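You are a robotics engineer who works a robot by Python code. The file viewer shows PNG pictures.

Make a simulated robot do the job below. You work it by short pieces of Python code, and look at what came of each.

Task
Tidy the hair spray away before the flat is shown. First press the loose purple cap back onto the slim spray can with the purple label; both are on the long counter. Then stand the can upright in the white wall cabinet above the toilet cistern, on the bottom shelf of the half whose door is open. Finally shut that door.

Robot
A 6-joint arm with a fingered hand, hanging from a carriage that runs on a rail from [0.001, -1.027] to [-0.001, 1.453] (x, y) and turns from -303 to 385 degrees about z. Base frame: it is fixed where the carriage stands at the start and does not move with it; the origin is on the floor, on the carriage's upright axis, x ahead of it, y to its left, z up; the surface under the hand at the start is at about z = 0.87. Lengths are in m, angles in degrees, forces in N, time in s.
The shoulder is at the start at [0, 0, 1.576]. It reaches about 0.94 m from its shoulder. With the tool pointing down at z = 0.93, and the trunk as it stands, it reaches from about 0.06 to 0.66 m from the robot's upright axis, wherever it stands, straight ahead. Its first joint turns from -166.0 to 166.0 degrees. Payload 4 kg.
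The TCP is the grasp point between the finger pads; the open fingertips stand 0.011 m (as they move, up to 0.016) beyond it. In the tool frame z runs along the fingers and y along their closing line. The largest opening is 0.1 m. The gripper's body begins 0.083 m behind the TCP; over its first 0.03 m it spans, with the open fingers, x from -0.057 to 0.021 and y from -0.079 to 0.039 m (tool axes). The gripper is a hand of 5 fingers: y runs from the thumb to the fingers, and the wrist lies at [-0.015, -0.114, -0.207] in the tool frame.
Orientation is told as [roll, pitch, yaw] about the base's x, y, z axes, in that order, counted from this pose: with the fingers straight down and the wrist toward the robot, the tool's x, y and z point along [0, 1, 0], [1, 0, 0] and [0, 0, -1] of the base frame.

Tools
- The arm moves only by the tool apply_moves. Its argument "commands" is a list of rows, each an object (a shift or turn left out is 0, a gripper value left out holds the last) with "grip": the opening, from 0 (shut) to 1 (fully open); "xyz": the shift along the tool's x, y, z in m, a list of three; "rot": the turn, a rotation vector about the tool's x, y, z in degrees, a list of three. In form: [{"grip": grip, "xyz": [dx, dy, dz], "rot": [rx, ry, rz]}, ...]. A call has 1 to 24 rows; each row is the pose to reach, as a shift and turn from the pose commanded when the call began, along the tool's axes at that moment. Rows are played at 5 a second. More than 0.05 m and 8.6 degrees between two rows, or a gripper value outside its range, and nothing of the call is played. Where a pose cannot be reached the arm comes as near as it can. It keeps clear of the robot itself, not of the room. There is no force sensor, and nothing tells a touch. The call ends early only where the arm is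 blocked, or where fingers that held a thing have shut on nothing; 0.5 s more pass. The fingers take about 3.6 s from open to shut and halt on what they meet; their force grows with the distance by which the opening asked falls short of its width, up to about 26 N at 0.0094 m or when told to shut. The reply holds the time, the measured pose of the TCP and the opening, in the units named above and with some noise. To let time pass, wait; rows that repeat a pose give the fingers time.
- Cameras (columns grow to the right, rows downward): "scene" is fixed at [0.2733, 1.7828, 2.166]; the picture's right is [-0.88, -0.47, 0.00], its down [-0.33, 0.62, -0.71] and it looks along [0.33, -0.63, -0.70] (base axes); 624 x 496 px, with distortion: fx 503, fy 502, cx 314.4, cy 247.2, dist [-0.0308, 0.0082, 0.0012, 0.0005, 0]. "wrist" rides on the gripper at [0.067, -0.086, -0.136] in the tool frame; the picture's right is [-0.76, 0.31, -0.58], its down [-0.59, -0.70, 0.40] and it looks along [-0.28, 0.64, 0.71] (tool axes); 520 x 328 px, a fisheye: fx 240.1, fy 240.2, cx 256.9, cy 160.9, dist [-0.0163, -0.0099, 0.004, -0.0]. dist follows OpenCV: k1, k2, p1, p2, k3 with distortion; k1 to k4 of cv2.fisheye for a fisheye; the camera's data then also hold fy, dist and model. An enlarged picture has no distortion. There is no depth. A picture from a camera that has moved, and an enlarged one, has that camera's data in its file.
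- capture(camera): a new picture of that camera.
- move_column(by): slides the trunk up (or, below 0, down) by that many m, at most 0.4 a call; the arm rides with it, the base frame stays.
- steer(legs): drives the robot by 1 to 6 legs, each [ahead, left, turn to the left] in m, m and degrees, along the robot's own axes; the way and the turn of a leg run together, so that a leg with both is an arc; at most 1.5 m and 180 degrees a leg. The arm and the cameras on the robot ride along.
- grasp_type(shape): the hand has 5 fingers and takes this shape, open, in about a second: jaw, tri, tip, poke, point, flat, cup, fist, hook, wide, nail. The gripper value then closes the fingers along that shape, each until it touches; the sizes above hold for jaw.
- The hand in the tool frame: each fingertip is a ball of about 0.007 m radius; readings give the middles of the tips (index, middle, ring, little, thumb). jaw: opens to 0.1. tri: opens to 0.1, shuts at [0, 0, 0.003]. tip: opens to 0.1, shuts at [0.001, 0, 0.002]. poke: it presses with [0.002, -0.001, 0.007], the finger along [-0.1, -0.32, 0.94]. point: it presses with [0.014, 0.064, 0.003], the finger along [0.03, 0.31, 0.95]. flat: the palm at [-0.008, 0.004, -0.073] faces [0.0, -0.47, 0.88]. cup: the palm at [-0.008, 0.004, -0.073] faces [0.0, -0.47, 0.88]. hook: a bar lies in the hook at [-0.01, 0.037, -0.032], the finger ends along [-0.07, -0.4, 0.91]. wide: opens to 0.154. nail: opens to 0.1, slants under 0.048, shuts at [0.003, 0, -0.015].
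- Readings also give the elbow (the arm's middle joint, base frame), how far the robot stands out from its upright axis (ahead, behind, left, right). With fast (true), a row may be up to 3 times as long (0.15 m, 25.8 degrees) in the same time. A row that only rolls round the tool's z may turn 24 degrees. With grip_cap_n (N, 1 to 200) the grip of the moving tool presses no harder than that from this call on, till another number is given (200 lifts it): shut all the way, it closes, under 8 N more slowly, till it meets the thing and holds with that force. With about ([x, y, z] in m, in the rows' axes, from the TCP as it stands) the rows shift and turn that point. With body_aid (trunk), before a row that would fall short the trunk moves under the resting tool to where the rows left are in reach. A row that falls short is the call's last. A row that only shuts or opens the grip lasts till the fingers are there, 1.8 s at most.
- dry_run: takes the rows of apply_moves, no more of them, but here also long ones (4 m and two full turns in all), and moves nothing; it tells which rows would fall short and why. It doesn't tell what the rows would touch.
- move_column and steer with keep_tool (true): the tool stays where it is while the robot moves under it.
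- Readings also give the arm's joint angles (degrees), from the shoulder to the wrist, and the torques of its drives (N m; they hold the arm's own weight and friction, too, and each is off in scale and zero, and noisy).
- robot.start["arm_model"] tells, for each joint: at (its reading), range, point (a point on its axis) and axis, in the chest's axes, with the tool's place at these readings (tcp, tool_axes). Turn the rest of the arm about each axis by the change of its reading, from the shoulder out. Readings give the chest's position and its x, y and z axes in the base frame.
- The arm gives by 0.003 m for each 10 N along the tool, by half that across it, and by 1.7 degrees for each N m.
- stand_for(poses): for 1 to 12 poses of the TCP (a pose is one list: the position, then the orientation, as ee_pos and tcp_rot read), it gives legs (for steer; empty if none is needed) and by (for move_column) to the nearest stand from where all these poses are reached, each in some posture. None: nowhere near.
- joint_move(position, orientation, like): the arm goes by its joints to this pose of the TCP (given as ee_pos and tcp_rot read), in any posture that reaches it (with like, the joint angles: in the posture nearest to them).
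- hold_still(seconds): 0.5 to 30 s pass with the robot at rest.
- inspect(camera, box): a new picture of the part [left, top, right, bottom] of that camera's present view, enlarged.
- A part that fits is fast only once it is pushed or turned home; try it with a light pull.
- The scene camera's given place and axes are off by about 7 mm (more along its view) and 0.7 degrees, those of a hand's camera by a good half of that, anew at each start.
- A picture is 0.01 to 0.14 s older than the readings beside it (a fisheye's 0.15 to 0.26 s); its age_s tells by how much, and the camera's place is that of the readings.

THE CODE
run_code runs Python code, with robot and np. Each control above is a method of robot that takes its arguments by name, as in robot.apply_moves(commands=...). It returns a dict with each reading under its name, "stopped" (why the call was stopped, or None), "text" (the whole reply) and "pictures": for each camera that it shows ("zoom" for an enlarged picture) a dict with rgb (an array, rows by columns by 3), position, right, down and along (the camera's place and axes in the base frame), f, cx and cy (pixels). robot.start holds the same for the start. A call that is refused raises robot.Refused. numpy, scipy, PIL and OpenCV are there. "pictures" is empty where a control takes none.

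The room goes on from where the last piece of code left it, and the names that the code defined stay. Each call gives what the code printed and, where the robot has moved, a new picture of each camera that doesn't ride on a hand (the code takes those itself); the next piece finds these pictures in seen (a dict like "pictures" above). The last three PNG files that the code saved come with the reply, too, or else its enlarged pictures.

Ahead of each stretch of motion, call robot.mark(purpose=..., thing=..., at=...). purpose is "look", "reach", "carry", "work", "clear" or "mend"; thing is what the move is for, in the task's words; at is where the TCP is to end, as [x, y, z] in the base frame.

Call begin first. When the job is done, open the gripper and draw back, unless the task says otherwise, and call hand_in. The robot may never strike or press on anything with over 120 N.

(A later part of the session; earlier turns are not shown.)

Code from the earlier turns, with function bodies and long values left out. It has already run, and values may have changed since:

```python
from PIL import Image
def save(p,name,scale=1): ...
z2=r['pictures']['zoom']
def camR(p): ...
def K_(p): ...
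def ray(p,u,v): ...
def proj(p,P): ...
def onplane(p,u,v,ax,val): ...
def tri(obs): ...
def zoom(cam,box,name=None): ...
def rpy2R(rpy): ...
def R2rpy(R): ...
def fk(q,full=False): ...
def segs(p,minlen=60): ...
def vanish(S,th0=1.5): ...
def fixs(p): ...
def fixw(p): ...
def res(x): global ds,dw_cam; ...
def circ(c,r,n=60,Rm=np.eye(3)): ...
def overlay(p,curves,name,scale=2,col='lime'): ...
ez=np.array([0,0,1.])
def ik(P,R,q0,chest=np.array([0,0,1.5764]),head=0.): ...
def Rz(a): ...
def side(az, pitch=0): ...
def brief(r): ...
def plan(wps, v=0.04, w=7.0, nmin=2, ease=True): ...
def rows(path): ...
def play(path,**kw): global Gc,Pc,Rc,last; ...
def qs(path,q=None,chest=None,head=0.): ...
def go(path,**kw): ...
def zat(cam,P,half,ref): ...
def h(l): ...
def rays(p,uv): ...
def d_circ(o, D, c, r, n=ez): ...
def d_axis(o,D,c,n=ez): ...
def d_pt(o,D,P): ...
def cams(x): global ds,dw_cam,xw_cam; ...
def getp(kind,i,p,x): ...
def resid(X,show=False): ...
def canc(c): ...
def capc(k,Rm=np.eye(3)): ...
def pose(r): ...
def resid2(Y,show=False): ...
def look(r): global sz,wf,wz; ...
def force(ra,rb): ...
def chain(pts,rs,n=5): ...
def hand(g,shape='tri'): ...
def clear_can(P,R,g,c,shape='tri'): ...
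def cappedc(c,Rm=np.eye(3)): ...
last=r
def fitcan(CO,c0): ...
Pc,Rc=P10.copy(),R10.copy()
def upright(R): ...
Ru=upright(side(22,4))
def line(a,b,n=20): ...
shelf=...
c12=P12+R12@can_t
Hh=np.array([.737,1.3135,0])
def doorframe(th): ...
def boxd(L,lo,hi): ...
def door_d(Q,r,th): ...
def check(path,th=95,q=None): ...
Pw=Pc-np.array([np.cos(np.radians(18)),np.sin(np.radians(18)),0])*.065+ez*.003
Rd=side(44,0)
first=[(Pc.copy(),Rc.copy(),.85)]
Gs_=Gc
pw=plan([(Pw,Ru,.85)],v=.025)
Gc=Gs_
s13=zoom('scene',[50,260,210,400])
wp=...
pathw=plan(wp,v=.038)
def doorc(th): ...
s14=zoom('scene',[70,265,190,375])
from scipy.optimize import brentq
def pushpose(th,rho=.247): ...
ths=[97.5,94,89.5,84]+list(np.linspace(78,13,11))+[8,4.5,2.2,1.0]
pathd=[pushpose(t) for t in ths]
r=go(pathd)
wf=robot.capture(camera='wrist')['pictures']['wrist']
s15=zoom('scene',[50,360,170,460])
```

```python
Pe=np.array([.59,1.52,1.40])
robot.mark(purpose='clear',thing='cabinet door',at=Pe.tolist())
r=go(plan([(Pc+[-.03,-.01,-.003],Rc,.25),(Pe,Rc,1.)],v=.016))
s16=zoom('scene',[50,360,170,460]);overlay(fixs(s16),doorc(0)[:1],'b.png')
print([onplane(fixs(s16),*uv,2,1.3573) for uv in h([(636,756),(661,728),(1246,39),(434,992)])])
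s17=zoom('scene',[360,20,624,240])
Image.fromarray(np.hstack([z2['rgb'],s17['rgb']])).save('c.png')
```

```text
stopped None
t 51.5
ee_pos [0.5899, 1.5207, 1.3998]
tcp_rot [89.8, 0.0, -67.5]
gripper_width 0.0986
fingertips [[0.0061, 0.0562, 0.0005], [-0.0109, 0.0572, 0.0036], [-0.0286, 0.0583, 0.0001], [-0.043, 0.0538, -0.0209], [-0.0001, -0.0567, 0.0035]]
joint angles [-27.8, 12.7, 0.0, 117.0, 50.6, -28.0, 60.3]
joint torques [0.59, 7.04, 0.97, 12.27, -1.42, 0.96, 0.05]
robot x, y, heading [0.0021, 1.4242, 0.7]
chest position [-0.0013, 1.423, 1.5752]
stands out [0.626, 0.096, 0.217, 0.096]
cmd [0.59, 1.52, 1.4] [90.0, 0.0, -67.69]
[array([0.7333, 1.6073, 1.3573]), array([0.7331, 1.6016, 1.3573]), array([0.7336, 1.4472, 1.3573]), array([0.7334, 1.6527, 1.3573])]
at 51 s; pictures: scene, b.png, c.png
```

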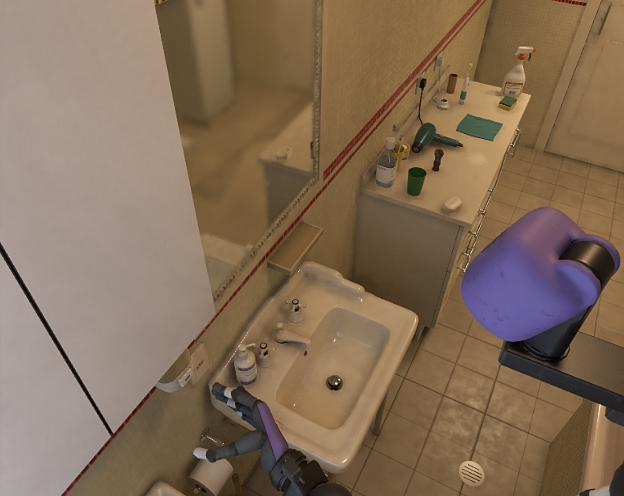

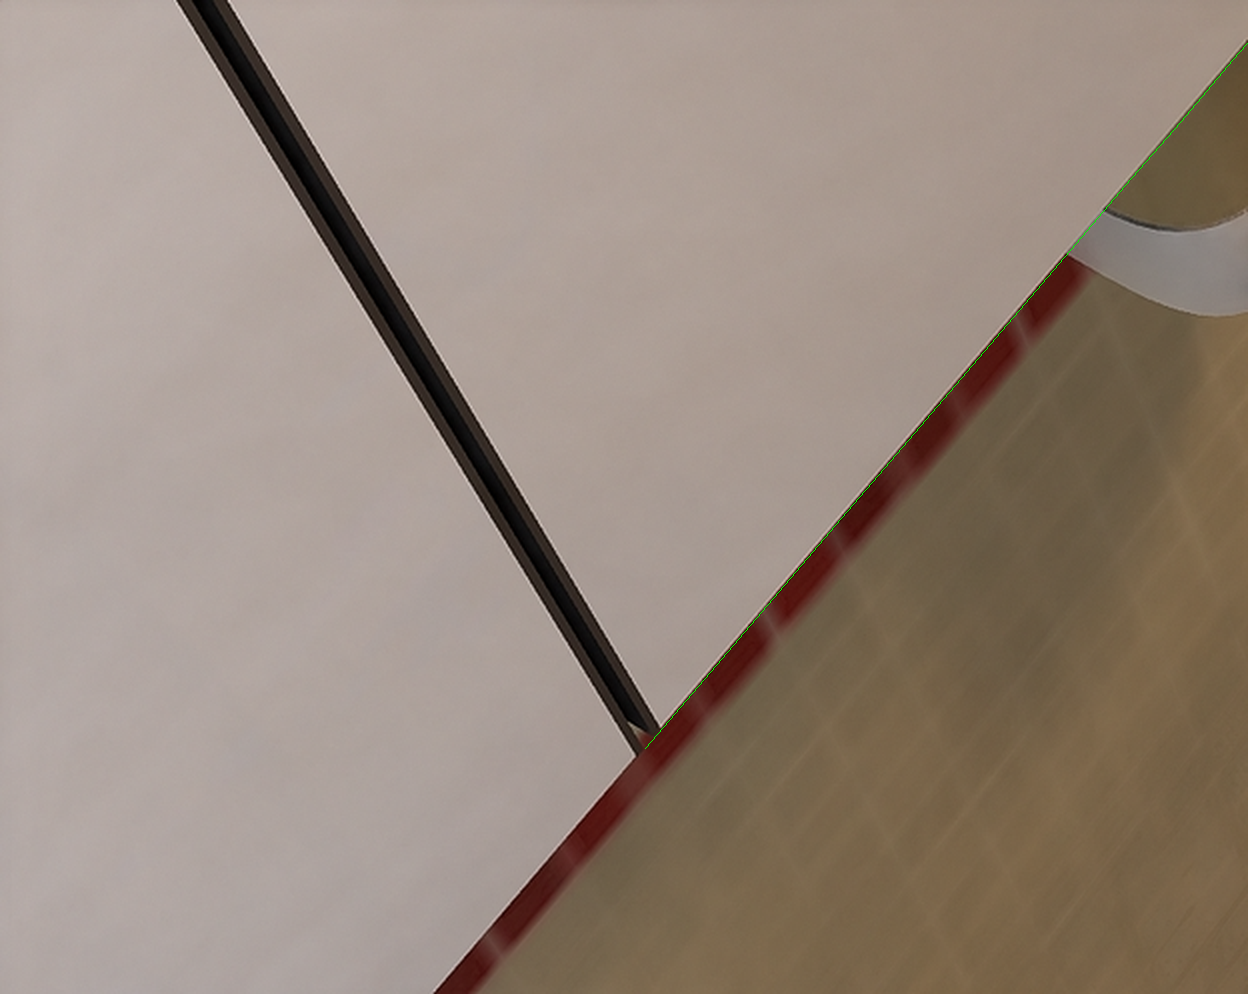

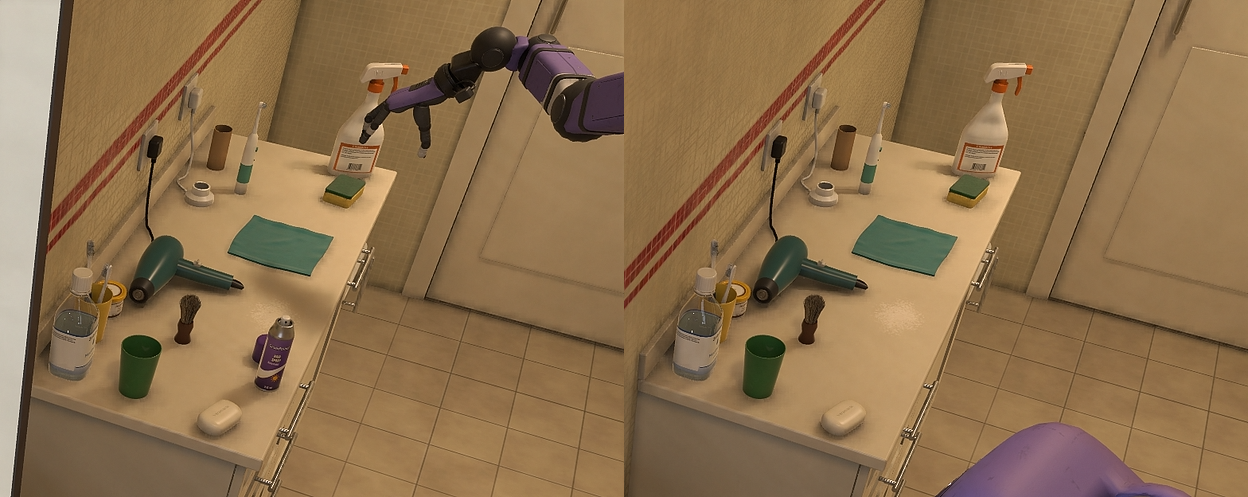

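Request:
hand_in()

```text
Handed in.
```

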